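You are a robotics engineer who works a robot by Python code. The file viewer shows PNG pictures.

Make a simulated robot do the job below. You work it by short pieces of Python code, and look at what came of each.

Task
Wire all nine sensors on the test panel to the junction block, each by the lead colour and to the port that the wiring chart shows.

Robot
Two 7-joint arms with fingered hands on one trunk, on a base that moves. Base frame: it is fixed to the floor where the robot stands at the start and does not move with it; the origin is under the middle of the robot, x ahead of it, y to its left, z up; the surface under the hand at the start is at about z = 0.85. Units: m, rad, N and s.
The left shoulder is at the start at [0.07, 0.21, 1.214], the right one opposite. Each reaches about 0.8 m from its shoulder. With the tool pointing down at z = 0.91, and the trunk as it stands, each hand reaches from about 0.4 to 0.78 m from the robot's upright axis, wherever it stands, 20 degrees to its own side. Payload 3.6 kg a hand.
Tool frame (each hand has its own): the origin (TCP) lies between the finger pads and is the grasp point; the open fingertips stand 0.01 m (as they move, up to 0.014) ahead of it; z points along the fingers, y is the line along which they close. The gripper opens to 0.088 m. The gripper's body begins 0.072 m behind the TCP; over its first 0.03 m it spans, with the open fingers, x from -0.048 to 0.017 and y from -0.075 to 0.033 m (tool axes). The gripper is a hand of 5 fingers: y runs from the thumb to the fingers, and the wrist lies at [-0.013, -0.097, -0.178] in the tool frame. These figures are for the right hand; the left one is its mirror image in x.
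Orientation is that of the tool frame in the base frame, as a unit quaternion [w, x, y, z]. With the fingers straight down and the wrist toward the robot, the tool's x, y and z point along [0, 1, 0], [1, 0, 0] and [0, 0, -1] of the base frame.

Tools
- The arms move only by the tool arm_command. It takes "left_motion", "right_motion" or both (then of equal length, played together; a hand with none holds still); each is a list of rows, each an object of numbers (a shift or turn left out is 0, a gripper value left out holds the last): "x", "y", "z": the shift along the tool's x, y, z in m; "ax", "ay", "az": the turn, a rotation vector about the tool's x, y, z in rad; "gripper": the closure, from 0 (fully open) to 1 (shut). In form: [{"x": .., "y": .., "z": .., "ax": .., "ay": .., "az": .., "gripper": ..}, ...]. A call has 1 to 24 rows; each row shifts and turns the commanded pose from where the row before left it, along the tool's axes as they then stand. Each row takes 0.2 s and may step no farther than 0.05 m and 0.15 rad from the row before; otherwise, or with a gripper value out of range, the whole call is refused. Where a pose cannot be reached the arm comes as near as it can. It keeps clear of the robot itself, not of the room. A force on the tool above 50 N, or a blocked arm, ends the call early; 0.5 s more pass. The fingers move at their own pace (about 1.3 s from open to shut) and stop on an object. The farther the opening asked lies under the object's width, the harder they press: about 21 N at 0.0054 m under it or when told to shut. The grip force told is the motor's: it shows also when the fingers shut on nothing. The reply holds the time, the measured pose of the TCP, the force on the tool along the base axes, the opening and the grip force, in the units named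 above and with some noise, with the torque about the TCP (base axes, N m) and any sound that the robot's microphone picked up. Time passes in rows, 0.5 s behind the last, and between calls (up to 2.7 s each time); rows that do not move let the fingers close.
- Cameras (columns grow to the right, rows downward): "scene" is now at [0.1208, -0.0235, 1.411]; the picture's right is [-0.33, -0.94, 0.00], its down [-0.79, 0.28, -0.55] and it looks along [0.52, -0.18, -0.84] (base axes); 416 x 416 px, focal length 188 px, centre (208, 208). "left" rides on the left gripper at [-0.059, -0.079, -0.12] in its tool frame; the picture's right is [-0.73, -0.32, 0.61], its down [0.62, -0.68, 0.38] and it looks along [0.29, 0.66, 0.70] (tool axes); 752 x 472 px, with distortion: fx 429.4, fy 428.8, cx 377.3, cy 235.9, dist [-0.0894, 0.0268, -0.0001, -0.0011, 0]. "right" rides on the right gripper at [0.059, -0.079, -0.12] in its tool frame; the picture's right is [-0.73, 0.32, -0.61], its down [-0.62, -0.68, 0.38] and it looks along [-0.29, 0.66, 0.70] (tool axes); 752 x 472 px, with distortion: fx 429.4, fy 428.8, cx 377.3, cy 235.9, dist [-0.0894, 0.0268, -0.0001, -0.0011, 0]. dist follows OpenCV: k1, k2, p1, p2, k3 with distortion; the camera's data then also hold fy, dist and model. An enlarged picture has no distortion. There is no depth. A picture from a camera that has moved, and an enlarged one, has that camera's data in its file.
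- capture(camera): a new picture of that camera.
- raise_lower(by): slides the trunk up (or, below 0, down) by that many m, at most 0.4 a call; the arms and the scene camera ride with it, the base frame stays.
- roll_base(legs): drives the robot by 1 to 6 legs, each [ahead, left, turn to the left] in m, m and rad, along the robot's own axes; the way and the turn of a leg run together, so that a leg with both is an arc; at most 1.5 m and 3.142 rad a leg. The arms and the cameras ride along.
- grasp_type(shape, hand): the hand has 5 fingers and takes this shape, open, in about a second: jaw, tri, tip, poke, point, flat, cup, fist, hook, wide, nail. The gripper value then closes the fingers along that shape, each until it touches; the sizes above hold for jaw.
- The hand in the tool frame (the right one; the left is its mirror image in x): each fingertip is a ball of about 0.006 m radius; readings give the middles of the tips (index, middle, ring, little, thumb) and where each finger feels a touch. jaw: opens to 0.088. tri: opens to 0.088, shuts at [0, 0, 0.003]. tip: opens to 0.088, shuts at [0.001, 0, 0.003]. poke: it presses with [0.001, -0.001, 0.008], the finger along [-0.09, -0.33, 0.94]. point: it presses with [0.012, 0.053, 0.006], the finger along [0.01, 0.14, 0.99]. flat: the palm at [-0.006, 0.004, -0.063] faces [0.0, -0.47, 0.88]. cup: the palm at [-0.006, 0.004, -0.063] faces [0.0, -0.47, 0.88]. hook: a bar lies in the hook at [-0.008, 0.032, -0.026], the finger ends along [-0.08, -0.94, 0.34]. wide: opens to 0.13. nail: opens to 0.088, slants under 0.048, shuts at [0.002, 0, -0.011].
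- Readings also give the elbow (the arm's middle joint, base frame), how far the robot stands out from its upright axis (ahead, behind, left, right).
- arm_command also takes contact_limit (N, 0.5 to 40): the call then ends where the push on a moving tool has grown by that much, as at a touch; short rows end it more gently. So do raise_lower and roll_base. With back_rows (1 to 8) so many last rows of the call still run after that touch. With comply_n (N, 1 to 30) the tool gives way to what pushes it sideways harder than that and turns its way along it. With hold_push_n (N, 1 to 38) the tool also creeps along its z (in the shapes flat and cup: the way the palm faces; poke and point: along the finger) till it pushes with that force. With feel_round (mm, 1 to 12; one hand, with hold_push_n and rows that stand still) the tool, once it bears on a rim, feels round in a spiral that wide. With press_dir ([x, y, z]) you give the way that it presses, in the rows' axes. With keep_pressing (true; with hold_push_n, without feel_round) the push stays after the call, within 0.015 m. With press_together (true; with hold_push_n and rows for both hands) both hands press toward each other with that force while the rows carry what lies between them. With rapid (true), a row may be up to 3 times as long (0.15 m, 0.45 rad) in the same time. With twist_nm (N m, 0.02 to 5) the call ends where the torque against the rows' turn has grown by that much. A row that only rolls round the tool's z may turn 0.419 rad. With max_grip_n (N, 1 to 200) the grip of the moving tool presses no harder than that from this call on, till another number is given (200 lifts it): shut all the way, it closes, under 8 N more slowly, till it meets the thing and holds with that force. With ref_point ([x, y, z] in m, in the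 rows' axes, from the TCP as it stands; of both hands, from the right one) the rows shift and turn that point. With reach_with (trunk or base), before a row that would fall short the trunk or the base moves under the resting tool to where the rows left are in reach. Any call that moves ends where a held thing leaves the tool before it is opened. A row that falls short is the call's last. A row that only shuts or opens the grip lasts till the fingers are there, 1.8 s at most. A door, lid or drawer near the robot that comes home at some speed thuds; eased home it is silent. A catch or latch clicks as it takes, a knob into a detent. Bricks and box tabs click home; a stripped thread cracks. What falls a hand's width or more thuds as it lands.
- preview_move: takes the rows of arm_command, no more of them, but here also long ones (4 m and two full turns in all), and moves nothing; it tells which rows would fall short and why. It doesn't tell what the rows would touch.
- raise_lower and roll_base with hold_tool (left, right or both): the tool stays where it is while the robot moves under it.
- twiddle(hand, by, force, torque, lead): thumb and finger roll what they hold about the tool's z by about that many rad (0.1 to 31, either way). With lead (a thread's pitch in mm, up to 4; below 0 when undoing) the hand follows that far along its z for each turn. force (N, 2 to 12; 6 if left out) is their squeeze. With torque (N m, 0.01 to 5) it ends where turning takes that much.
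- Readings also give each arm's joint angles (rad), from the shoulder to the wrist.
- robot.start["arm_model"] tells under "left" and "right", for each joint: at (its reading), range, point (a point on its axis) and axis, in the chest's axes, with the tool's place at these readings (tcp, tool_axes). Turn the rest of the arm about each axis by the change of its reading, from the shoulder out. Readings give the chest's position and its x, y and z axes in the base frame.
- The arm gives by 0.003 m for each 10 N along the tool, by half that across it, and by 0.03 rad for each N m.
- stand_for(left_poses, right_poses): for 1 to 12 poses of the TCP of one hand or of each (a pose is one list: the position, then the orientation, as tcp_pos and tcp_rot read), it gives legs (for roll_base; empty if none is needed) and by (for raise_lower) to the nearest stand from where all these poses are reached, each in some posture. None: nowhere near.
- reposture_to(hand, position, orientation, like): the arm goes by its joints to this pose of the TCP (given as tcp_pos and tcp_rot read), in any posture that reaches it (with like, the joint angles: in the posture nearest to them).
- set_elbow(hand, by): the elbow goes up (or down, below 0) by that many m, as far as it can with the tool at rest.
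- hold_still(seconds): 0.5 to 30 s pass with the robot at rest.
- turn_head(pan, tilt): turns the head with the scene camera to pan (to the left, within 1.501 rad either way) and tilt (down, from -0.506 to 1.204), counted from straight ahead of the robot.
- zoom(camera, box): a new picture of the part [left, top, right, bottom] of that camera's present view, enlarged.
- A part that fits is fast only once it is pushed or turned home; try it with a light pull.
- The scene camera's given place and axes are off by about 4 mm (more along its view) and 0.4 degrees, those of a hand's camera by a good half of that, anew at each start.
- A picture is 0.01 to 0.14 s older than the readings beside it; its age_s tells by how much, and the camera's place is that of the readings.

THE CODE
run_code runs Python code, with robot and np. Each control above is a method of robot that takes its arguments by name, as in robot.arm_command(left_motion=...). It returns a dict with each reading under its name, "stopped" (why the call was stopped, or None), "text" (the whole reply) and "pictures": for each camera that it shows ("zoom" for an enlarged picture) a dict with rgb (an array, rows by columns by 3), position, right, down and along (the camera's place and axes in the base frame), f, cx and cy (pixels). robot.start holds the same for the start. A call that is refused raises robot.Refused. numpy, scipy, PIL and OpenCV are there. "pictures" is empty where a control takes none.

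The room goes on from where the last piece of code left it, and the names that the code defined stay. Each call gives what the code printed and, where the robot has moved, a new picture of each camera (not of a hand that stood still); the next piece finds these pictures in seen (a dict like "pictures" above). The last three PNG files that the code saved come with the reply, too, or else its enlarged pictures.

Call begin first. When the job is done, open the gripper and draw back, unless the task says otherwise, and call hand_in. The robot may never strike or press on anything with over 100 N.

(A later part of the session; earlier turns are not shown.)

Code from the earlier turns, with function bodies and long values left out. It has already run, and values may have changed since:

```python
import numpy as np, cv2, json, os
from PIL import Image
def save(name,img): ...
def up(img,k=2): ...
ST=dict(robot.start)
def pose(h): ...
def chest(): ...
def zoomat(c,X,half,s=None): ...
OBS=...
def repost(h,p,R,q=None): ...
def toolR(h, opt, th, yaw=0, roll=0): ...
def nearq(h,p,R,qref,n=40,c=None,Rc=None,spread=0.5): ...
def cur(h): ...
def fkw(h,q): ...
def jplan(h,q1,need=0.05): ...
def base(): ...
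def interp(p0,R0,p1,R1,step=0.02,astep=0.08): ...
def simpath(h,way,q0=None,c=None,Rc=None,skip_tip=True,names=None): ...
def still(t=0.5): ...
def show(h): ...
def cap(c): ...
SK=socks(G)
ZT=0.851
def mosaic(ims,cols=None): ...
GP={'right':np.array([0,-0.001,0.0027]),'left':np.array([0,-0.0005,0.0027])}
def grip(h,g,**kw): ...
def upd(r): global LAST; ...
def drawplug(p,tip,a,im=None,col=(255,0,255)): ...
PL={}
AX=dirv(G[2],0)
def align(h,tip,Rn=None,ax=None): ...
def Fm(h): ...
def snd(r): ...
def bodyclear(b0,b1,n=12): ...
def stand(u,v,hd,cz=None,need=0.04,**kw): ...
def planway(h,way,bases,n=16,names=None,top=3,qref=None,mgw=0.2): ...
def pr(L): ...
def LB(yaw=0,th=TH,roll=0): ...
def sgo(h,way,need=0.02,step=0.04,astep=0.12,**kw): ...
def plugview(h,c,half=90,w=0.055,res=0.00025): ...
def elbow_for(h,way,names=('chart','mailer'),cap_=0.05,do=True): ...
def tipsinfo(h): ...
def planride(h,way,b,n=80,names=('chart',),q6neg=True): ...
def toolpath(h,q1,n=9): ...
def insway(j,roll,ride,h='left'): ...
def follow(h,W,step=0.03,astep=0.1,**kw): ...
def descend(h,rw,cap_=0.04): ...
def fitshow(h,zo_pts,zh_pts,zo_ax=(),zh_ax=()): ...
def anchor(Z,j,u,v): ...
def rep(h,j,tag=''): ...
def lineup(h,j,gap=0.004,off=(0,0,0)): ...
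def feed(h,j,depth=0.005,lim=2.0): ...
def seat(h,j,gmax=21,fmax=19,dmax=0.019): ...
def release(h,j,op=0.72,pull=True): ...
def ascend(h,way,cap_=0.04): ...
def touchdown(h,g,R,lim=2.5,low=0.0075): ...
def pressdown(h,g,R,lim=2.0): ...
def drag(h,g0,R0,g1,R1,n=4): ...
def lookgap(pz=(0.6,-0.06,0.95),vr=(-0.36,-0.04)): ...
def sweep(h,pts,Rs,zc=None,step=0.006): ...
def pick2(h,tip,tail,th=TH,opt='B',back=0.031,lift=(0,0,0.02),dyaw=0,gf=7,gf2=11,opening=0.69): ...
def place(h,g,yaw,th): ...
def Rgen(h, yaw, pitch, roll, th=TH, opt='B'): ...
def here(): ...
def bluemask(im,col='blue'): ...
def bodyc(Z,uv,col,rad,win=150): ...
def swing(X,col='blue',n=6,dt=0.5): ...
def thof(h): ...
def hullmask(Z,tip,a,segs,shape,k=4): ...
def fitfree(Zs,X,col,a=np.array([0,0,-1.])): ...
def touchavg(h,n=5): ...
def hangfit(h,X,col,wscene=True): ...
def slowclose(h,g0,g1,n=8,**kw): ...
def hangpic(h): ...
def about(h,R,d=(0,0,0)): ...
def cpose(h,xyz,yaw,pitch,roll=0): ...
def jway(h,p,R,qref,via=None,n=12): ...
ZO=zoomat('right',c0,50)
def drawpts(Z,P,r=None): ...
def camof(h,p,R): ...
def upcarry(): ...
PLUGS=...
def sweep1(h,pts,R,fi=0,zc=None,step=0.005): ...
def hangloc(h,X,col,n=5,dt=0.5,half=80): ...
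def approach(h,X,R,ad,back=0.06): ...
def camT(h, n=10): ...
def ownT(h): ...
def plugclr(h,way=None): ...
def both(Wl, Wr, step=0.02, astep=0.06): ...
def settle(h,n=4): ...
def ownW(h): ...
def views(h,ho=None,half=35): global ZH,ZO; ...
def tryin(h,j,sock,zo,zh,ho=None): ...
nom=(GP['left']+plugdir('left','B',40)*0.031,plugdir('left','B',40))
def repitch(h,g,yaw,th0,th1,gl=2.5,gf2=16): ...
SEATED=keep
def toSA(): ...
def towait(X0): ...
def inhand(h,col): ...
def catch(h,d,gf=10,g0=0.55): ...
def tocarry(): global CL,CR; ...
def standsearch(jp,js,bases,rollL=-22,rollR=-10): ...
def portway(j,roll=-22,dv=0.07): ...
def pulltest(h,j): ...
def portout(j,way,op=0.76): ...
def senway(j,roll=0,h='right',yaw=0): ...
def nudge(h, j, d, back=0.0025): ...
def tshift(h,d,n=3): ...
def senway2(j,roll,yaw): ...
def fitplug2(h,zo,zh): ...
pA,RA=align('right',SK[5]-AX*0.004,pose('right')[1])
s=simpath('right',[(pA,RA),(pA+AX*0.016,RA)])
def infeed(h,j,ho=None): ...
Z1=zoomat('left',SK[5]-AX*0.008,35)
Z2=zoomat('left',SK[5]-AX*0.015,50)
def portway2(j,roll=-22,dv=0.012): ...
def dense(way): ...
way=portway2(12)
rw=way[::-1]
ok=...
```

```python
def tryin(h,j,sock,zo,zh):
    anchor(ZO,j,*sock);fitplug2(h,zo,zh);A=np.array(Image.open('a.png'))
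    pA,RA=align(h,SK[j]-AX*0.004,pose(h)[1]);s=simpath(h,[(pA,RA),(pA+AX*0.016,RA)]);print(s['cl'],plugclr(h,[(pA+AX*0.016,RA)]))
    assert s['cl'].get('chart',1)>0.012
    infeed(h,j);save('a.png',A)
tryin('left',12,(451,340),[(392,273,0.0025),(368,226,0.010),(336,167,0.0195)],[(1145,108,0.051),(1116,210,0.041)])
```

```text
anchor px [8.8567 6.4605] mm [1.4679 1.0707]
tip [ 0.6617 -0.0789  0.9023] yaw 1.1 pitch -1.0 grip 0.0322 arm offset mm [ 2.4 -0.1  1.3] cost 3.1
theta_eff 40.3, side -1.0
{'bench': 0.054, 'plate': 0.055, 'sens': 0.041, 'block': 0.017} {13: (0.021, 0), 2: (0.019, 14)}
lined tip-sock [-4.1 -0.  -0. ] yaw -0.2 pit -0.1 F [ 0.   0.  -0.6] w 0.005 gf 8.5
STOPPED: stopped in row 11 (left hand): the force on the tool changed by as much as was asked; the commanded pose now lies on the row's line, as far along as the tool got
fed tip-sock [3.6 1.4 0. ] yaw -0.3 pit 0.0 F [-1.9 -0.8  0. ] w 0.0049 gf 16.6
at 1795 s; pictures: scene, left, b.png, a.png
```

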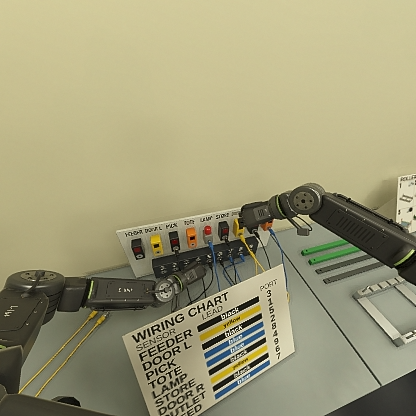

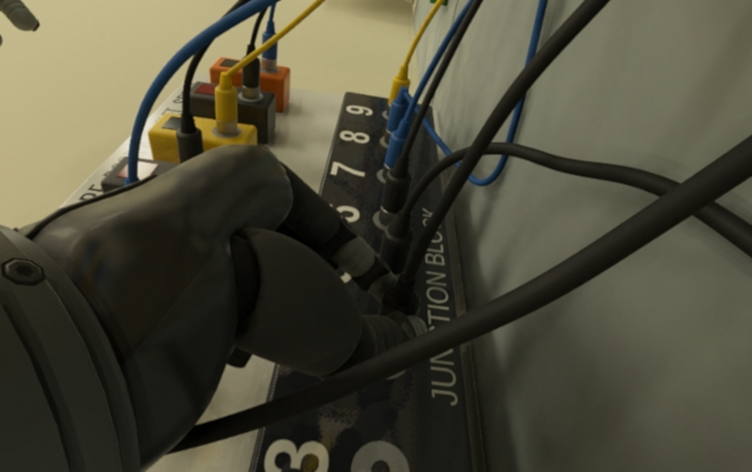

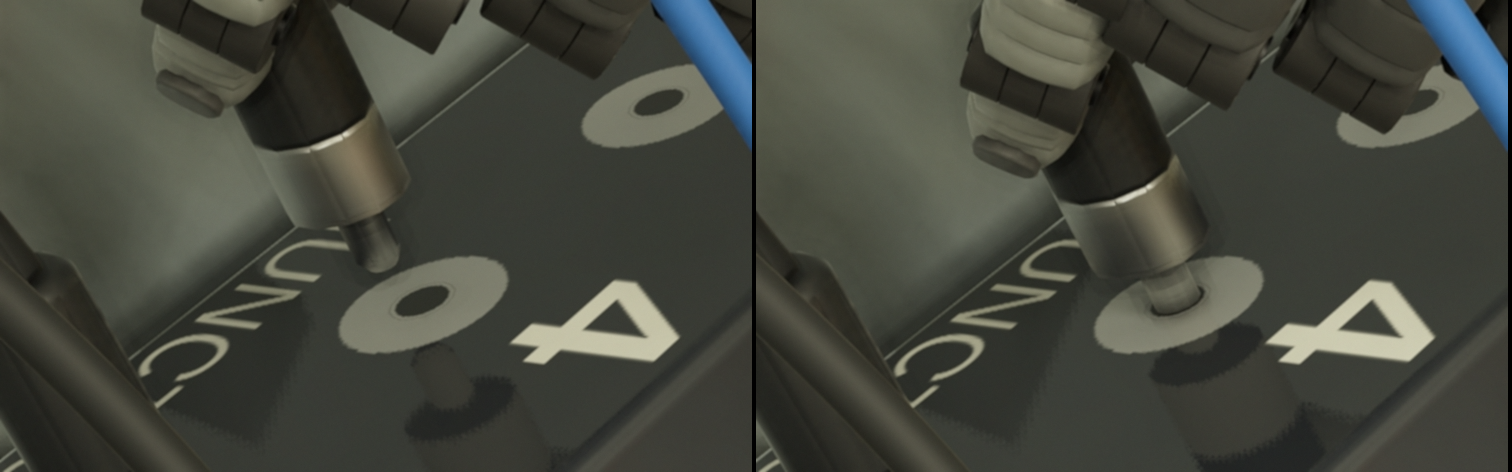

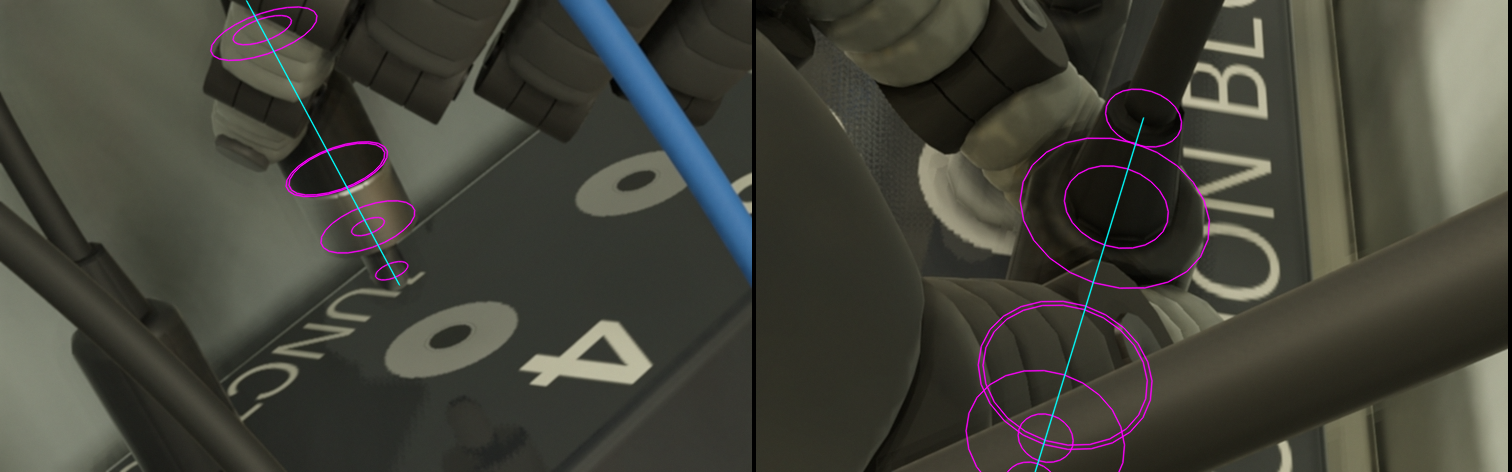

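```python
def portout2(j,way,op=0.76):
    print(snd(grip('left',op)));p,R=pose('left')
    W=[(p+[-0.008,0.003,0.012],R),(p+[-0.026,0.008,0.028],R),(np.array([0.613,p[1]+0.012,0.95]),R)];print(plugclr('left',W))
    follow('left',W,step=0.007)
    for w in way[3:]:
        elbow_for('left',[w],cap_=0.04);sgo('left',[w],need=0.012,step=0.012,astep=0.05);still();f=Fm('left');print('F',np.round(f,1));assert abs(f).max()<3
ok=seat('left',12);print(ok);Z1=zoomat('right',SK[12]-AX*0.008,35)
if ok:
    pulltest('left',12);portout2(12,way);SEATED[12]='black'
Z2=zoomat('right',SK[12]-AX*0.02,60);save('a.png',mosaic([Z1['rgb'],Z2['rgb']]))
```

```text
[] tip-sock [ 3.   0.7 -0.4] yaw -0.3 pit 0.0 F [-3.8 -0.5  0.4] w 0.0043 gf 20.7
[] tip-sock [ 4.5 -0.4  0.7] yaw -0.3 pit -0.0 F [-5.9 -0.6 -0.3] w 0.0043 gf 21.5
[] tip-sock [ 6.1 -0.8  0.2] yaw -0.5 pit -0.2 F [-7.1 -0.2 -0.4] w 0.005 gf 21.2
[] tip-sock [ 7.4 -0.3 -0.6] yaw -0.4 pit -0.2 F [-8.8  0.5 -0.4] w 0.0044 gf 21.2
[] tip-sock [ 7.3 -0.7  1.3] yaw -0.4 pit -0.2 F [-10.6   0.7  -0.2] w 0.0044 gf 20.8
[] tip-sock [ 6.8 -0.5 -0. ] yaw -0.5 pit -0.2 F [-12.3   0.4  -0.6] w 0.0044 gf 21.2
['heard: snap'] tip-sock [11.   0.2  0.9] yaw -0.6 pit -0.2 F [-9.   0.2 -0.6] w 0.0043 gf 20.8
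True
pull tip-sock [9.3 0.3 0.3] yaw -0.1 pit -0.1 F [ 3.8  1.3 -0.8] w 0.004 gf 21.1
HOLDS
[]
{13: (0.029, 0), 2: (0.021, 12)}
left at [ 0.6132 -0.0628  0.9495] err 0.0006
   q [ 0.913  0.843 -1.765  1.864 -0.752 -0.621  1.21 ] clr {'chart': (0.048, 13), 'sens': (0.054, 24), 'block': (0.053, 17)}
elbow: now d 0.042 mg 0.59 ok True; best dz 0.000 d 0.042 mg 0.59 ok True
left at [ 0.6117 -0.064   0.9709] err 0.0012 0.007 F [0.5243 0.2918 0.7   ] elbow [0.5169 0.3386 1.2088]
   q [ 0.972  0.862 -1.791  1.937 -0.663 -0.668  1.162] clr {'chart': (0.041, 14), 'sens': (0.055, 24), 'block': (0.056, 17)}
F [-0.1 -0.1 -0.1]
elbow: now d 0.031 mg 0.43 ok True; best dz 0.000 d 0.031 mg 0.43 ok True
left at [ 0.6134 -0.0653  1.0201] err 0.0015 0.007 F [-0.4171 -0.6899  0.3   ] elbow [0.537  0.3353 1.2548]
   q [ 1.206  0.881 -1.88   2.091 -0.265 -0.75   0.895] clr {'chart': (0.033, 15), 'sens': (0.053, 24)}
F [0. 0. 0.]
elbow: now d 0.028 mg 0.29 ok True; best dz 0.000 d 0.028 mg 0.29 ok True
left at [ 0.612  -0.0585  1.0895] err 0.0013 0.006 F [ 0.5053 -0.291   0.3   ] elbow [0.5489 0.3299 1.3158]
   q [ 1.51   0.894 -1.946  2.248  0.155 -0.864  0.663] clr {'chart': (0.031, 31), 'sens': (0.059, 17)}
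F [ 0.4  0.1 -0.1]
at 1818 s; pictures: scene, left, a.png
```

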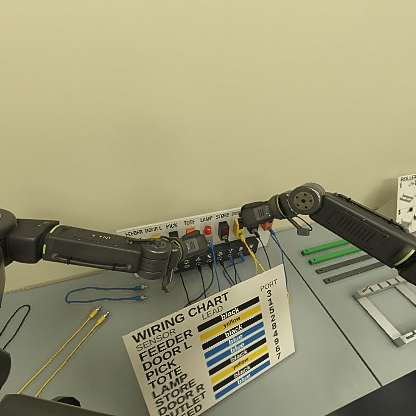

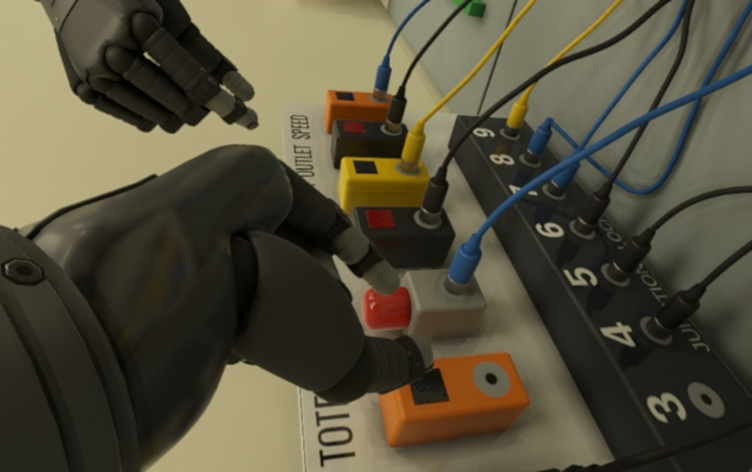

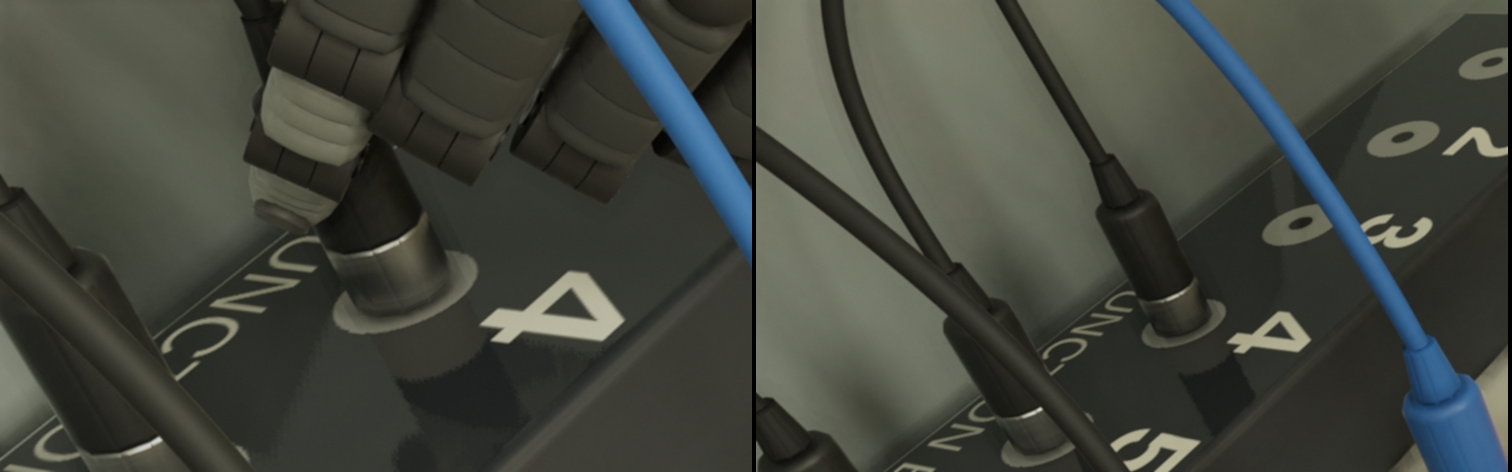

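```python
sgo('left',[(np.array([0.63,-0.05,1.2]),LB(-15,40,-5))],step=0.03)
toSA()
bases=[(u,v,hd,cz) for u in(-0.1,-0.03,0.05,0.11) for v in(0.0,0.11) for hd in(-15,0,12,28,45) for cz in(1.25,1.335,1.385) if not(hd>30 and u>0.05)]
for k,yaw2 in(('K1b',100),('B2b',-45),('B2a',-45)):
    g,yaw=PLUGS[k]
    for th in(0,12,24,36):
        R=LB(yaw,th);p=np.r_[g,ZT+0.0068]-R@GP['left']
        end=(np.array([0.3,0.6,0.92]),LB(yaw2,th)) if k=='K1b' else (np.array([0.56,0.25,0.92]),LB(yaw2,th))
        L=planway('left',[(p,R),(p+[0,0,0.04],R),end],bases,n=6,names=['chart','wall','mailer','mailer2','panel','sens','block'],top=40,mgw=0.1,qref=np.array([1.0,0.9,-1.6,1.5,0,0,0.8]))
        L=[l for l in L if l['q'][2]<-0.2 and abs(l['qe'][4])<1.6][:2]
        print(k,th);pr(L)
```

```text
left at [ 0.6298 -0.0502  1.2014] err 0.0014 0.008 F [-0.4863  0.8738  0.    ] elbow [0.5262 0.365  1.4144]
   q [ 2.053  0.981 -2.138  2.213  0.894 -0.483  0.098] clr {}
left at [ 0.6108 -0.0493  1.2601] err 0.0012 0.005 F [-0.2424 -0.5927  0.2   ] elbow [0.5088 0.3711 1.4498]
   q [ 2.272  0.974 -2.159  2.264  1.152 -0.531  0.014] clr {}
right at [ 0.6078 -0.2261  1.2588] err 0.0028 0.003 F [0.9224 0.399  0.6   ] elbow [ 0.2461 -0.4221  1.3192]
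   q [ 1.478  0.677 -1.194  1.669  1.763 -1.08  -1.326] clr {}
left q1 [ 1.4295  1.1365 -1.1547  2.0961  1.3582 -0.8596 -0.7559] sim {'err': np.float64(0.0002), 'mg': 0.26, 'cl': {}, 'q': array([ 2.3962,  1.0594, -2.3062,  2.0966,  1.5154, -0.4112, -0.653 ]), 'mincl': 0.083} score 0.083 hands 0.17..0.23 zmin 1.31
right q1 [ 1.3212  1.2602 -1.0386  1.9377  2.0156 -0.9167 -1.5606] sim {'err': np.float64(0.0), 'mg': 0.34, 'cl': {}, 'q': array([ 1.2742,  1.251 , -0.9811,  1.9377,  1.9982, -0.9332, -1.5508]), 'mincl': 0.168} score 0.100 hands 0.19..0.34 zmin 1.31
right at [ 0.4943 -0.3625  1.339 ] err 0.0024
   q [ 1.22   1.253 -0.929  1.955  1.976 -0.934 -1.543] clr {}
left at [ 0.6821 -0.0073  1.3342] err 0.0025
   q [ 2.278  1.108 -2.182  2.108  1.468 -0.463 -0.658] clr {}
base [-0.0504  0.111  11.854 ] chest [-0.0433  0.1122  1.3954]
stand [-0.0504  0.1109 11.854 ] 1.3854 clear (0.088, 'wall')
K1b 0
(-0.03, 0.0, -15, 1.25) [ 0.72  1.57 -1.48  1.35  0.9  -0.87  1.92] -> [ 0.95  2.11 -1.96  1.64  0.18  0.19  1.56] d 0.088 mg 0.45 jump 0.15
(0.11, 0.0, 0, 1.25) [ 1.31  1.6  -2.04  1.72  0.65 -0.99  2.03] -> [ 0.76  2.11 -1.85  1.81  0.6   0.23  1.  ] d 0.088 mg 0.33 jump 0.2
K1b 12
(-0.1, 0.11, -15, 1.385) [ 0.84  0.85 -1.7   0.61  1.06 -0.98  1.76] -> [ 0.77  1.61 -1.95  1.72 -0.28 -0.55  2.11] d 0.086 mg 0.33 jump 0.24
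(0.05, 0.0, 12, 1.385) [ 0.75  0.66 -1.19  0.66  0.48 -1.02  1.5 ] -> [ 0.35  1.46 -1.28  1.56 -0.09 -0.24  1.47] d 0.086 mg 0.25 jump 0.2
K1b 24
(0.11, 0.0, -15, 1.25) [ 0.47  1.7  -1.44  1.6   0.94 -1.1   1.86] -> [ 0.85  2.32 -2.23  1.99 -0.96 -0.46  2.33] d 0.083 mg 0.25 jump 0.33
(0.11, 0.0, 0, 1.385) [ 0.55  1.04 -1.3   1.03  0.65 -1.16  1.66] -> [ 0.18  1.64 -1.62  1.72 -0.73 -0.71  2.28] d 0.083 mg 0.16 jump 0.27
K1b 36
(0.05, 0.0, -15, 1.335) [ 0.96  1.16 -2.1   0.92  1.23 -1.1   1.59] -> [ 1.01  1.9  -2.42  1.85 -0.53 -0.85  1.99] d 0.079 mg 0.14 jump 0.26
(0.05, 0.0, -15, 1.385) [ 0.35  0.9  -0.77  0.53  0.52 -1.2   1.29] -> [-0.6   1.59 -1.08  1.69 -0.5  -1.    2.32] d 0.079 mg 0.07 jump 0.24
B2b 0
B2b 12
B2b 24
B2b 36
B2a 0
B2a 12
B2a 24
B2a 36
at 1836 s; pictures: scene, right, left
```

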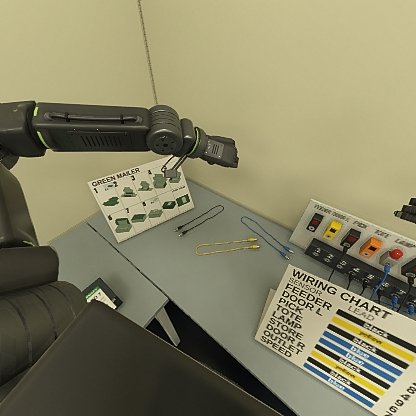

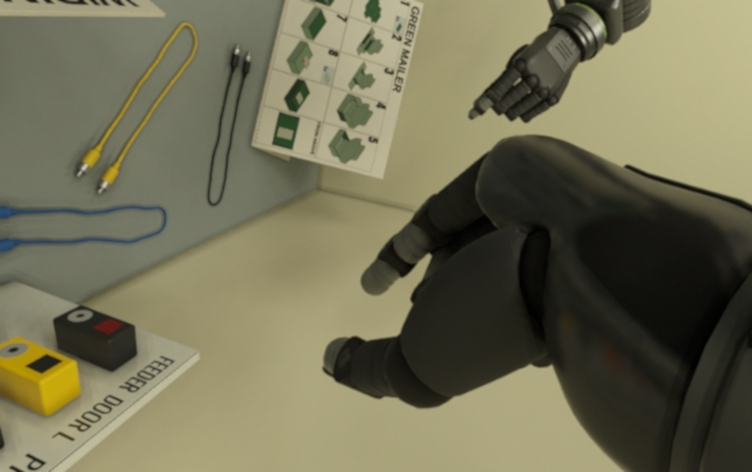

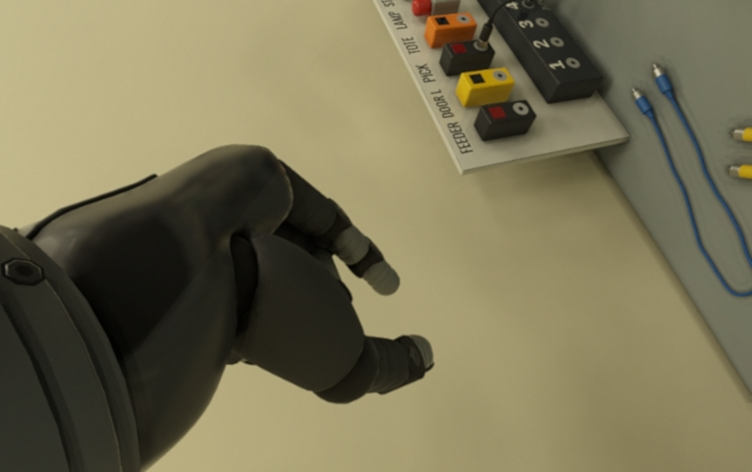

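```python
print(PLUGS); print(SEATED.keys()); print(SK); print(OBS)
print(base(),chest()[0])
c=cap('scene'); save('s.png',up(c['rgb'],2) if isinstance(c,dict) else c)
```

```text
{'K3a': ((0.475, 0.266), -45), 'K3b': ((0.459, 0.257), -66), 'K2a': ((0.556, 0.49), 52), 'K2b': ((0.524, 0.518), 52), 'K1a': ((0.45, 0.642), 168), 'K1b': ((0.44, 0.604), 168), 'K4a': ((0.253, 0.618), 95), 'K4b': ((0.214, 0.615), 95), 'Ya': ((0.607, 0.32), -45), 'Yb': ((0.58, 0.291), -47), 'B2a': ((0.662, 0.167), -97), 'B2b': ((0.622, 0.17), -100)}
dict_keys([17, 16, 15, 8, 6, 7, 14, 4, 13, 2, 5, 12])
[[ 0.6771  0.1248  1.0241]
 [ 0.6769  0.0629  1.0241]
 [ 0.6767  0.001   1.0241]
 [ 0.6765 -0.0609  1.0241]
 [ 0.6762 -0.1228  1.0241]
 [ 0.676  -0.1847  1.0241]
 [ 0.6758 -0.2466  1.0241]
 [ 0.6756 -0.3085  1.0241]
 [ 0.6753 -0.3704  1.0241]
 [ 0.6731  0.061   0.9043]
 [ 0.6729  0.0151  0.9043]
 [ 0.6727 -0.0309  0.9043]
 [ 0.6726 -0.0768  0.9043]
 [ 0.6724 -0.1227  0.9043]
 [ 0.6722 -0.1686  0.9043]
 [ 0.6721 -0.2146  0.9043]
 [ 0.6719 -0.2605  0.9043]
 [ 0.6718 -0.3064  0.9043]]
{'bench': (array([0.477, 0.   , 0.831]), array([[1., 0., 0.],
       [0., 1., 0.],
       [0., 0., 1.]]), array([0.3 , 3.  , 0.02])), 'side': (array([-0.8  ,  0.74 ,  0.831]), array([[1., 0., 0.],
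       [0., 1., 0.],
       [0., 0., 1.]]), array([0.977, 0.3  , 0.02 ])), 'wall': (array([1.275, 0.   , 1.   ]), array([[1., 0., 0.],
       [0., 1., 0.],
       [0., 0., 1.]]), array([0.5, 3. , 2. ])), 'chart': (array([ 0.3693, -0.0645,  0.9835]), array([[ 0.8533, -0.1687,  0.4934],
       [ 0.1461,  0.9857,  0.0845],
       [-0.5006,  0.    ,  0.8657]]), array([0.003 , 0.206 , 0.1531])), 'plate': (array([ 0.3925, -0.0633,  0.8535]), array([[ 0.0051, -0.1736,  0.9848],
       [ 0.0009,  0.9848,  0.1736],
       [-1.    ,  0.    ,  0.0052]]), array([0.003 , 0.2074, 0.097 ])), 'panel': (array([ 0.728, -0.123,  0.985]), array([[1., 0., 0.],
       [0., 1., 0.],
       [0., 0., 1.]]), array([0.01 , 0.305, 0.135])), 'sens': (array([ 0.7  , -0.123,  1.044]), array([[1., 0., 0.],
       [0., 1., 0.],
       [0., 0., 1.]]), array([0.024, 0.265, 0.036])), 'block': (array([ 0.7  , -0.123,  0.911]), array([[1., 0., 0.],
       [0., 1., 0.],
       [0., 0., 1.]]), array([0.0276, 0.22  , 0.042 ])), 'mailer': (array([0.431 , 0.8025, 0.9855]), array([[ 0.2476, -0.9596,  0.134 ],
       [ 0.8439,  0.2815,  0.4568],
       [-0.476 ,  0.    ,  0.8794]]), array([0.003 , 0.2043, 0.1529])), 'roller': (array([ 0.55, -1.35,  0.98]), array([[1., 0., 0.],
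       [0., 1., 0.],
       [0., 0., 1.]]), array([0.22, 0.3 , 0.16])), 'mailer2': (array([0.45, 1.  , 0.98]), array([[1., 0., 0.],
       [0., 1., 0.],
       [0., 0., 1.]]), array([0.25, 0.15, 0.14]))}
[-0.0504  0.111  11.854 ] [-0.0442  0.1126  1.3854]
at 1836 s; pictures: s.png
```

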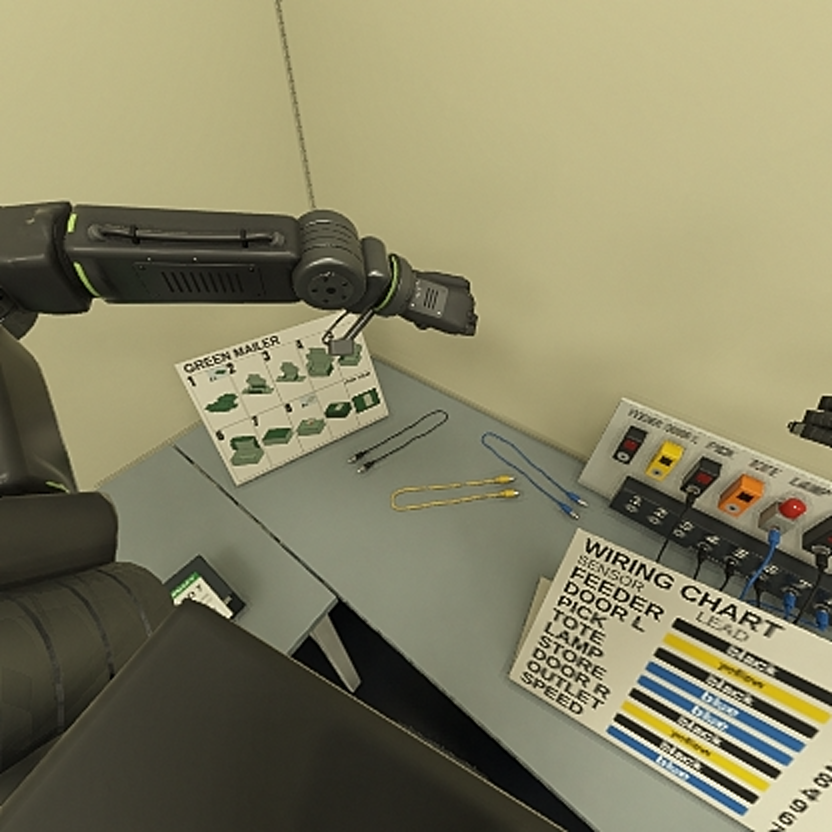

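```python
import time
def gp(h,g,R,z): return np.r_[g[:2],z]-R@GP[h]
g0=np.array([0.44,0.604])
bases=[(u,v,hd,cz) for u in(0.0,0.06,0.12) for v in(-0.08,0.0,0.08,0.13) for hd in(-25,-12,0,12) for cz in(1.25,1.32,1.385)]
for th in(30,38):
    t=time.time()
    way=[(gp('left',g0,LB(168,th),ZT+0.007),LB(168,th)),(gp('left',g0,LB(168,th),ZT+0.035),LB(168,th)),
         (gp('left',(0.42,0.57),LB(135,th),ZT+0.035),LB(135,th)),(gp('left',(0.43,0.55),LB(100,th),ZT+0.035),LB(100,th)),
         (gp('left',(0.43,0.55),LB(100,th),ZT+0.007),LB(100,th)),(gp('left',(0.43,0.55),LB(100,47),ZT+0.007),LB(100,47))]
    L=planway('left',way,bases,n=8,names=['chart','wall','mailer'],top=6,qref=np.array([0.9,1.1,-1.8,1.0,1.0,-1.1,1.6]))
    print(th,time.time()-t);pr(L)
```

```text
30 1.4749078750610352
(0.12, -0.08, -12, 1.385) [ 0.52  1.07 -1.72  0.54  1.24 -0.79  1.42] -> [ 0.44  1.29 -1.96  1.3  -0.27 -0.96  2.01] d 0.082 mg 0.46 jump 0.24
(0.0, -0.08, -25, 1.25) [ 0.22  1.39 -1.07  0.65  1.23 -1.02  1.18] -> [ 0.2   1.72 -1.59  1.55 -0.08 -0.8   1.87] d 0.081 mg 0.37 jump 0.26
(0.12, -0.08, -12, 1.32) [ 0.07  1.33 -0.89  0.99  0.86 -1.05  1.46] -> [-0.19  1.52 -1.17  1.57 -0.29 -0.97  1.83] d 0.081 mg 0.34 jump 0.25
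(0.06, 0.0, -25, 1.25) [ 0.82  1.7  -1.85  1.4   1.09 -1.09  1.71] -> [ 0.79  1.81 -2.13  1.93 -0.14 -1.12  1.76] d 0.081 mg 0.26 jump 0.2
(0.06, -0.08, 0, 1.25) [ 1.28  1.08 -2.09  0.87  1.12 -1.15  1.34] -> [ 1.4   1.46 -2.32  1.66 -0.   -0.92  1.26] d 0.081 mg 0.19 jump 0.19
(0.12, -0.08, -25, 1.32) [ 0.07  1.47 -1.53  0.96  1.35 -0.66  1.62] -> [ 0.02  1.52 -1.79  1.52 -0.29 -1.04  2.3 ] d 0.081 mg 0.22 jump 0.31
38 1.5479826927185059
(0.12, -0.08, -12, 1.32) [ 0.83  1.25 -1.99  0.85  1.19 -1.    1.44] -> [ 0.82  1.51 -2.24  1.57 -0.27 -0.99  1.89] d 0.079 mg 0.33 jump 0.19
(0.06, -0.08, -25, 1.32) [ 0.42  1.16 -1.83  0.38  1.68 -0.87  1.12] -> [ 0.55  1.52 -2.18  1.44 -0.2  -0.92  2.16] d 0.079 mg 0.34 jump 0.28
(0.12, -0.08, -25, 1.32) [ 0.47  1.38 -2.    0.84  1.5  -0.75  1.47] -> [ 0.46  1.51 -2.25  1.52 -0.28 -1.05  2.33] d 0.079 mg 0.31 jump 0.27
(0.0, 0.0, -25, 1.32) [ 0.74  1.2  -1.92  0.68  1.41 -1.07  1.39] -> [ 0.79  1.5  -2.16  1.58 -0.01 -1.04  1.83] d 0.079 mg 0.28 jump 0.22
(0.06, 0.0, -25, 1.25) [-0.02  1.63 -1.06  1.3   1.19 -1.16  1.62] -> [-0.15  1.77 -1.36  1.93 -0.1  -1.15  1.99] d 0.079 mg 0.25 jump 0.19
(0.12, 0.0, -25, 1.32) [ 0.82  1.5  -2.17  1.27  1.17 -0.97  1.82] -> [ 0.69  1.51 -2.38  1.78 -0.19 -1.26  2.16] d 0.079 mg 0.15 jump 0.19
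at 1836 s; pictures: none, as the robot has not moved
```

```python
bases=[(u,v,hd,cz) for u in(0.0,0.04,0.08,0.12) for v in(-0.11,-0.07,-0.02) for hd in(-25,-17,-8,0) for cz in(1.2,1.26,1.32)]
for th in(43,47):
    way=[(gp('left',g0,LB(168,th),ZT+0.007),LB(168,th)),(gp('left',g0,LB(168,th),ZT+0.06),LB(168,th)),
         (gp('left',(0.42,0.57),LB(135,th),ZT+0.07),LB(135,th)),(gp('left',(0.43,0.53),LB(90,th),ZT+0.09),LB(90,th)),
         (gp('left',(0.46,0.50),LB(60,th),ZT+0.14),LB(60,th))]
    L=planway('left',way,bases,n=10,names=['chart','wall','mailer'],top=8,qref=np.array([0.9,1.2,-1.9,1.0,1.2,-1.0,1.5]))
    print(th);pr(L)
print(ST['trunk travel left (down, up)'])
```

```text
43
(0.08, -0.11, -25, 1.26) [ 0.26  1.37 -1.46  0.58  1.41 -0.98  1.1 ] -> [ 0.41  2.17 -1.99  1.76 -1.45 -0.8   2.58] d 0.077 mg 0.38 jump 0.25
(0.12, -0.02, -25, 1.32) [ 0.62  1.43 -1.99  1.11  1.26 -0.99  1.66] -> [ 0.43  2.05 -2.11  2.04 -1.16 -1.01  2.14] d 0.077 mg 0.29 jump 0.19
(0.12, -0.07, -17, 1.32) [ 0.74  1.27 -2.02  0.83  1.29 -1.    1.43] -> [ 0.84  2.12 -2.1   1.91 -1.32 -0.59  2.09] d 0.077 mg 0.27 jump 0.24
(0.08, -0.07, -17, 1.32) [ 0.8   1.11 -2.2   0.55  1.54 -0.98  1.25] -> [ 1.37  2.24 -2.19  1.86 -1.02 -0.19  1.57] d 0.077 mg 0.26 jump 0.24
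(0.12, -0.11, -17, 1.26) [ 0.24  1.42 -1.19  0.87  1.07 -1.12  1.24] -> [ 0.26  2.16 -1.8   1.85 -1.42 -0.8   2.48] d 0.077 mg 0.25 jump 0.2
(0.08, -0.07, -25, 1.32) [ 0.06  1.2  -0.98  0.55  1.07 -1.07  1.2 ] -> [-0.45  1.94 -1.51  1.82 -1.05 -1.21  2.5 ] d 0.077 mg 0.2 jump 0.23
(0.08, -0.02, -25, 1.26) [ 0.55  1.57 -1.67  1.2   1.18 -1.18  1.53] -> [ 0.52  2.29 -1.94  2.11 -1.16 -0.7   2.12] d 0.077 mg 0.14 jump 0.21
(0.12, -0.07, -17, 1.26) [ 0.26  1.5  -1.24  1.11  1.04 -1.21  1.41] -> [ 0.23  2.2  -1.76  2.01 -1.29 -0.82  2.32] d 0.077 mg 0.16 jump 0.19
47
(0.08, -0.11, -25, 1.26) [ 0.48  1.27 -1.86  0.44  1.62 -0.99  1.01] -> [ 0.9   2.32 -2.1   1.78 -1.57 -0.5   2.38] d 0.056 mg 0.25 jump 0.31
(0.08, -0.11, -25, 1.2) [-0.31  1.54 -0.77  0.82  1.29 -1.13  1.11] -> [ 0.03  2.26 -1.86  1.85 -1.32 -1.02  2.62] d 0.07 mg 0.28 jump 0.34
(0.12, -0.07, -25, 1.2) [-0.06  1.74 -1.25  1.24  1.34 -1.05  1.43] -> [ 0.12  2.34 -1.96  2.05 -1.34 -1.06  2.46] d 0.074 mg 0.23 jump 0.26
(0.12, -0.02, -25, 1.26) [ 0.48  1.6  -1.69  1.29  1.17 -1.18  1.59] -> [ 0.24  2.2  -1.99  2.17 -1.16 -1.07  2.15] d 0.076 mg 0.16 jump 0.18
(0.08, -0.02, -25, 1.32) [ 0.1   1.29 -1.11  0.86  1.06 -1.23  1.4 ] -> [-0.31  1.96 -1.53  2.02 -0.94 -1.25  2.21] d 0.076 mg 0.15 jump 0.19
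(0.12, -0.07, -17, 1.2) [-0.88  1.84 -0.4   1.25  1.38 -1.09  1.44] -> [-0.27  2.35 -1.6   2.11 -1.2  -1.16  2.47] d 0.076 mg 0.22 jump 0.27
(0.12, -0.11, -17, 1.2) [-0.45  1.57 -0.46  1.03  1.07 -1.25  1.2 ] -> [-0.01  2.3  -1.71  1.95 -1.35 -0.97  2.53] d 0.076 mg 0.16 jump 0.28
(0.12, -0.07, -17, 1.26) [ 0.91  1.45 -1.99  1.05  1.13 -1.2   1.39] -> [ 1.13  2.41 -2.04  2.04 -1.25 -0.26  1.81] d 0.076 mg 0.06 jump 0.29
[-0.92, 0.02]
at 1836 s; pictures: none, as the robot has not moved
```

```python
B=(0.10,-0.08,-25,1.23)
th=47
way=[(gp('left',g0,LB(168,th),ZT+0.007),LB(168,th)),(gp('left',g0,LB(168,th),ZT+0.06),LB(168,th)),
         (gp('left',(0.44,0.58),Rgen('left',135,8,0),ZT+0.09),Rgen('left',135,8,0)),(gp('left',(0.46,0.55),Rgen('left',95,15,0),ZT+0.12),Rgen('left',95,15,0))]
L=planway('left',way,[B]*6,n=12,names=['chart','wall','mailer'],top=6,qref=np.array([0.3,1.5,-1.6,1.0,1.3,-1.0,1.3]));pr(L)
```

```text
(0.1, -0.08, -25, 1.23) [-0.44  1.58 -0.77  1.02  1.3  -1.09  1.32] -> [-0.35  2.14 -1.47  2.   -0.31 -1.04  2.29] d 0.076 mg 0.32 jump 0.28
(0.1, -0.08, -25, 1.23) [ 0.39  1.58 -1.59  1.01  1.28 -1.1   1.32] -> [ 0.41  2.17 -1.82  2.   -0.28 -0.91  1.8 ] d 0.076 mg 0.25 jump 0.19
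(0.1, -0.08, -25, 1.23) [ 0.62  1.58 -1.82  1.01  1.28 -1.1   1.32] -> [ 0.64  2.21 -1.92  2.   -0.25 -0.87  1.61] d 0.076 mg 0.2 jump 0.19
(0.1, -0.08, -25, 1.23) [ 0.94  1.58 -2.13  1.02  1.28 -1.1   1.32] -> [ 0.93  2.28 -2.    2.   -0.2  -0.83  1.34] d 0.076 mg 0.14 jump 0.18
(0.1, -0.08, -25, 1.23) [-1.1   1.62 -0.2   1.02  1.37 -1.04  1.34] -> [-0.61  2.16 -1.35  2.   -0.3  -1.08  2.45] d 0.076 mg 0.05 jump 0.41
(0.1, -0.08, -25, 1.23) [-1.1   1.62 -0.19  1.02  1.37 -1.05  1.33] -> [-0.61  2.16 -1.35  2.   -0.3  -1.08  2.45] d 0.076 mg 0.05 jump 0.41
at 1836 s; pictures: none, as the robot has not moved
```

```python
stand(0.10,-0.08,-25,None)
b=base();c=np.array([chest()[0][0],chest()[0][1],1.23]);Rc=chest()[1]
R=LB(168,47);p=gp('left',g0,R,0.925)
q,d=nearq('left',p,R,np.array([0.39,1.58,-1.59,1.01,1.28,-1.1,1.32]),c=c,Rc=Rc);print(q,d,cur('left'))
W,s=jplan('left',q,0.05);print(W,s)
```

```text
base [  0.1042  -0.0837 -25.331 ] chest [ 0.1063 -0.0826  1.3843]
stand [  0.1042  -0.0837 -25.331 ] 1.3843 clear (0.098, 'wall')
[ 0.3972  1.7848 -1.5242  1.2177  1.2665 -1.1592  1.2946] 0.30620549821016907 [ 2.278  1.108 -2.183  2.107  1.464 -0.459 -0.656]
[array([ 1.4418,  1.4944, -1.9824,  2.0835,  1.4528, -1.0509,  0.1851]), array([ 0.3972,  1.7848, -1.5242,  1.2177,  1.2665, -1.1592,  1.2946])] 0.05138091327853529
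at 1839 s; pictures: scene, right, left
```

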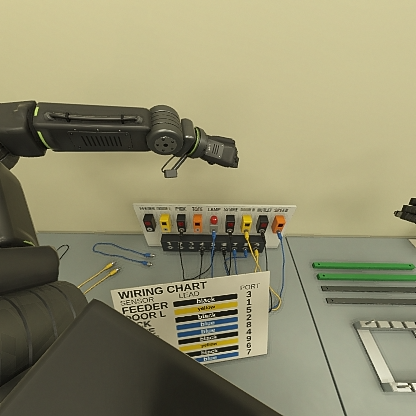

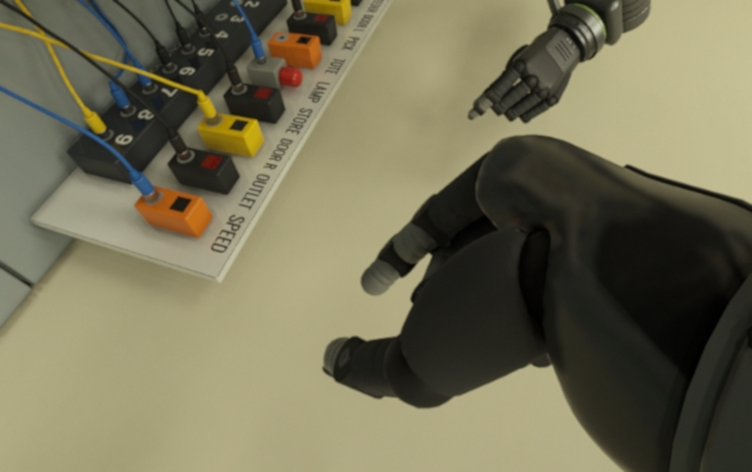

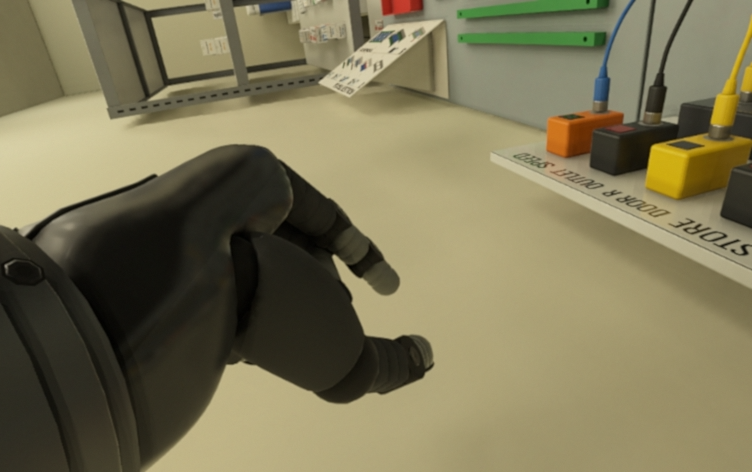

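```python
W,s=jplan('left',q,0.085);print(W,s)
if W is not None and s>0.075:
    for qq in W:
        pp,RR=fkw('left',qq);r=repost('left',pp,RR,qq);assert not r['stopped']
    upd(robot.turn_head(pan=1.25,tilt=0.75))
    print(bodyclear(np.r_[base(),chest()[0][2]],np.r_[base(),1.23]))
```

```text
[array([ 0.6814,  2.3154, -0.8842,  2.1143,  2.2814, -1.3137,  0.9891]), array([ 0.3972,  1.7848, -1.5242,  1.2177,  1.2665, -1.1592,  1.2946])] 0.08820203184626109
left at [0.4936 0.2    1.281 ] q [0.635, 2.346, -0.881, 2.11, 2.318, -1.285, 0.953]
left at [0.4395 0.6049 1.0821] q [0.34, 1.794, -1.499, 1.22, 1.297, -1.129, 1.295]
{'left': (0.07, 'bench'), 'right': (0.217, 'chart')}
at 1846 s; pictures: scene, left
```

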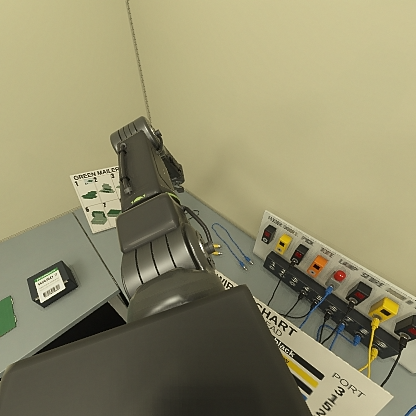

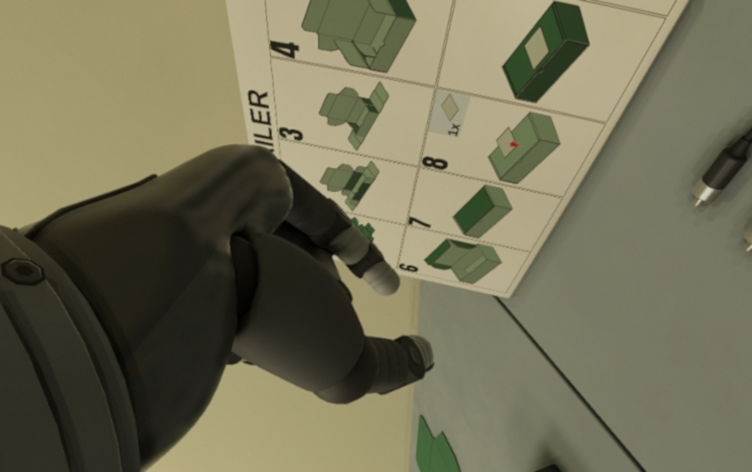

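```python
upd(robot.raise_lower(by=float(1.23-chest()[0][2])))
R=LB(168,47);sgo('left',[(gp('left',g0,R,0.915),R)],step=0.01);still();tipsinfo('left')
save('a.png',plugview('left',[0.435,0.612,ZT+0.007],half=110,w=0.06))
```

```text
left at [0.4409 0.6024 0.9162] err 0.0021 0.003 F [0.0874 0.0486 1.5   ] elbow [0.3742 0.3581 1.2589]
   q [ 0.374  1.763 -1.525  1.206  1.271 -1.143  1.312] clr {'bench': (0.059, 16)}
w 0.0205 gf 0.1 idx [0.442  0.62   0.9134] th [0.4356 0.5853 0.9146] touch [None, None] F [ 0.  -0.2 -0.2]
at 1850 s; pictures: scene, right, left, a.png
```

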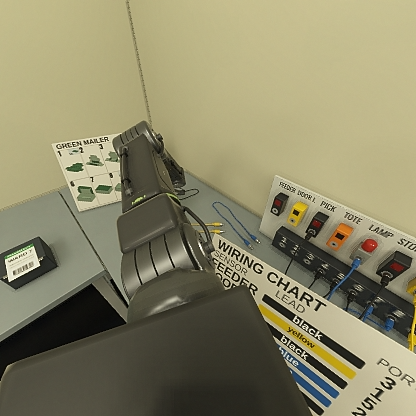

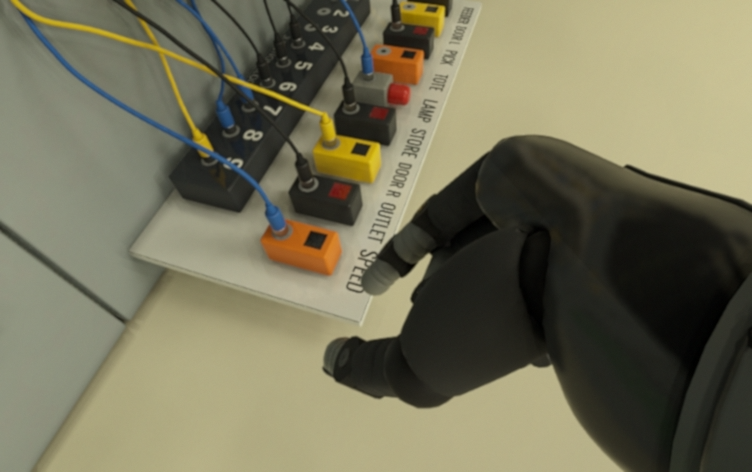

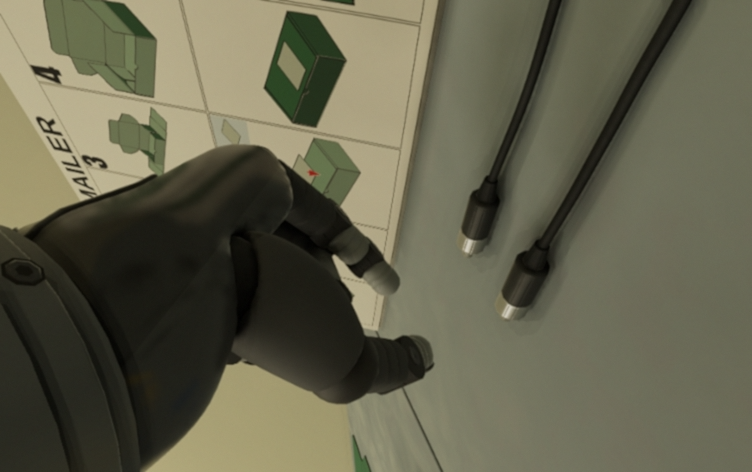

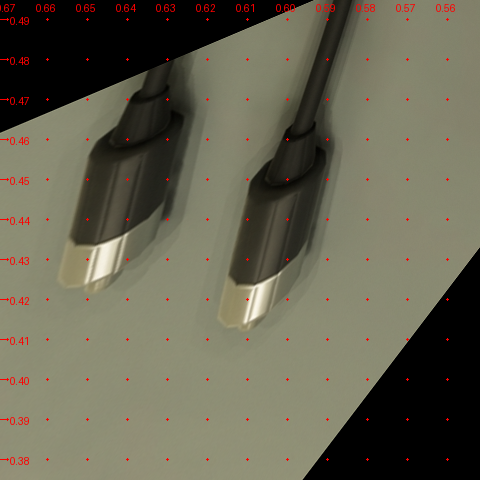

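```python
Z=zoomat('left',[0.437,0.604,ZT+0.007],70)
tip=np.array([0.4122,0.611,ZT+0.007]);tail=np.array([0.4615,0.5967,ZT+0.007]);a=(tip-tail)/np.linalg.norm(tip-tail)
save('a.png',drawplug(Z,tip,a))
```

```text
at 1850 s; pictures: a.png
```

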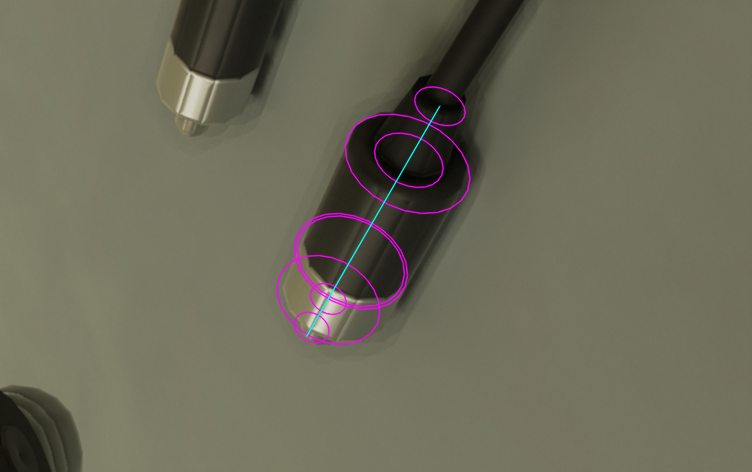

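```python
ok=pick2('left',(0.4128,0.6104),(0.4622,0.5962),th=47,gf=9,gf2=19)
Z=ownT('left');save('a.png',mosaic([drawplug(Z,*PL['left']),drawplug(Z,*nom)]))
```

```text
elbow: now d 0.079 mg 0.30 ok True; best dz 0.002 d 0.079 mg 0.31 ok True
STOPPED: stopped in row 11 (left hand): the force on the tool changed by as much as was asked; the commanded pose now lies on the row's line, as far along as the tool got
w 0.0271 gf 0.0 idx [0.4473 0.6193 0.8565] th [0.4371 0.5819 0.8586] touch [array([0.4441, 0.6227, 0.8504]), array([0.4325, 0.5798, 0.8506])] F [-0.1  0.2  0.6]
w 0.0095 gf 8.5 idx [0.4459 0.6089 0.8564] th [0.4404 0.5895 0.8573] touch [array([0.4434, 0.6075, 0.855 ]), array([0.44  , 0.594 , 0.8568])] F [-0.   0.3  2.2]
w 0.0063 gf 8.6 idx [0.4457 0.6113 0.8807] th [0.4414 0.5917 0.8828] touch [array([0.4447, 0.6078, 0.8816]), array([0.4408, 0.5953, 0.8815])] F [0.2 0.2 0.1]
HELD
at 1863 s; pictures: scene, left, a.png
```

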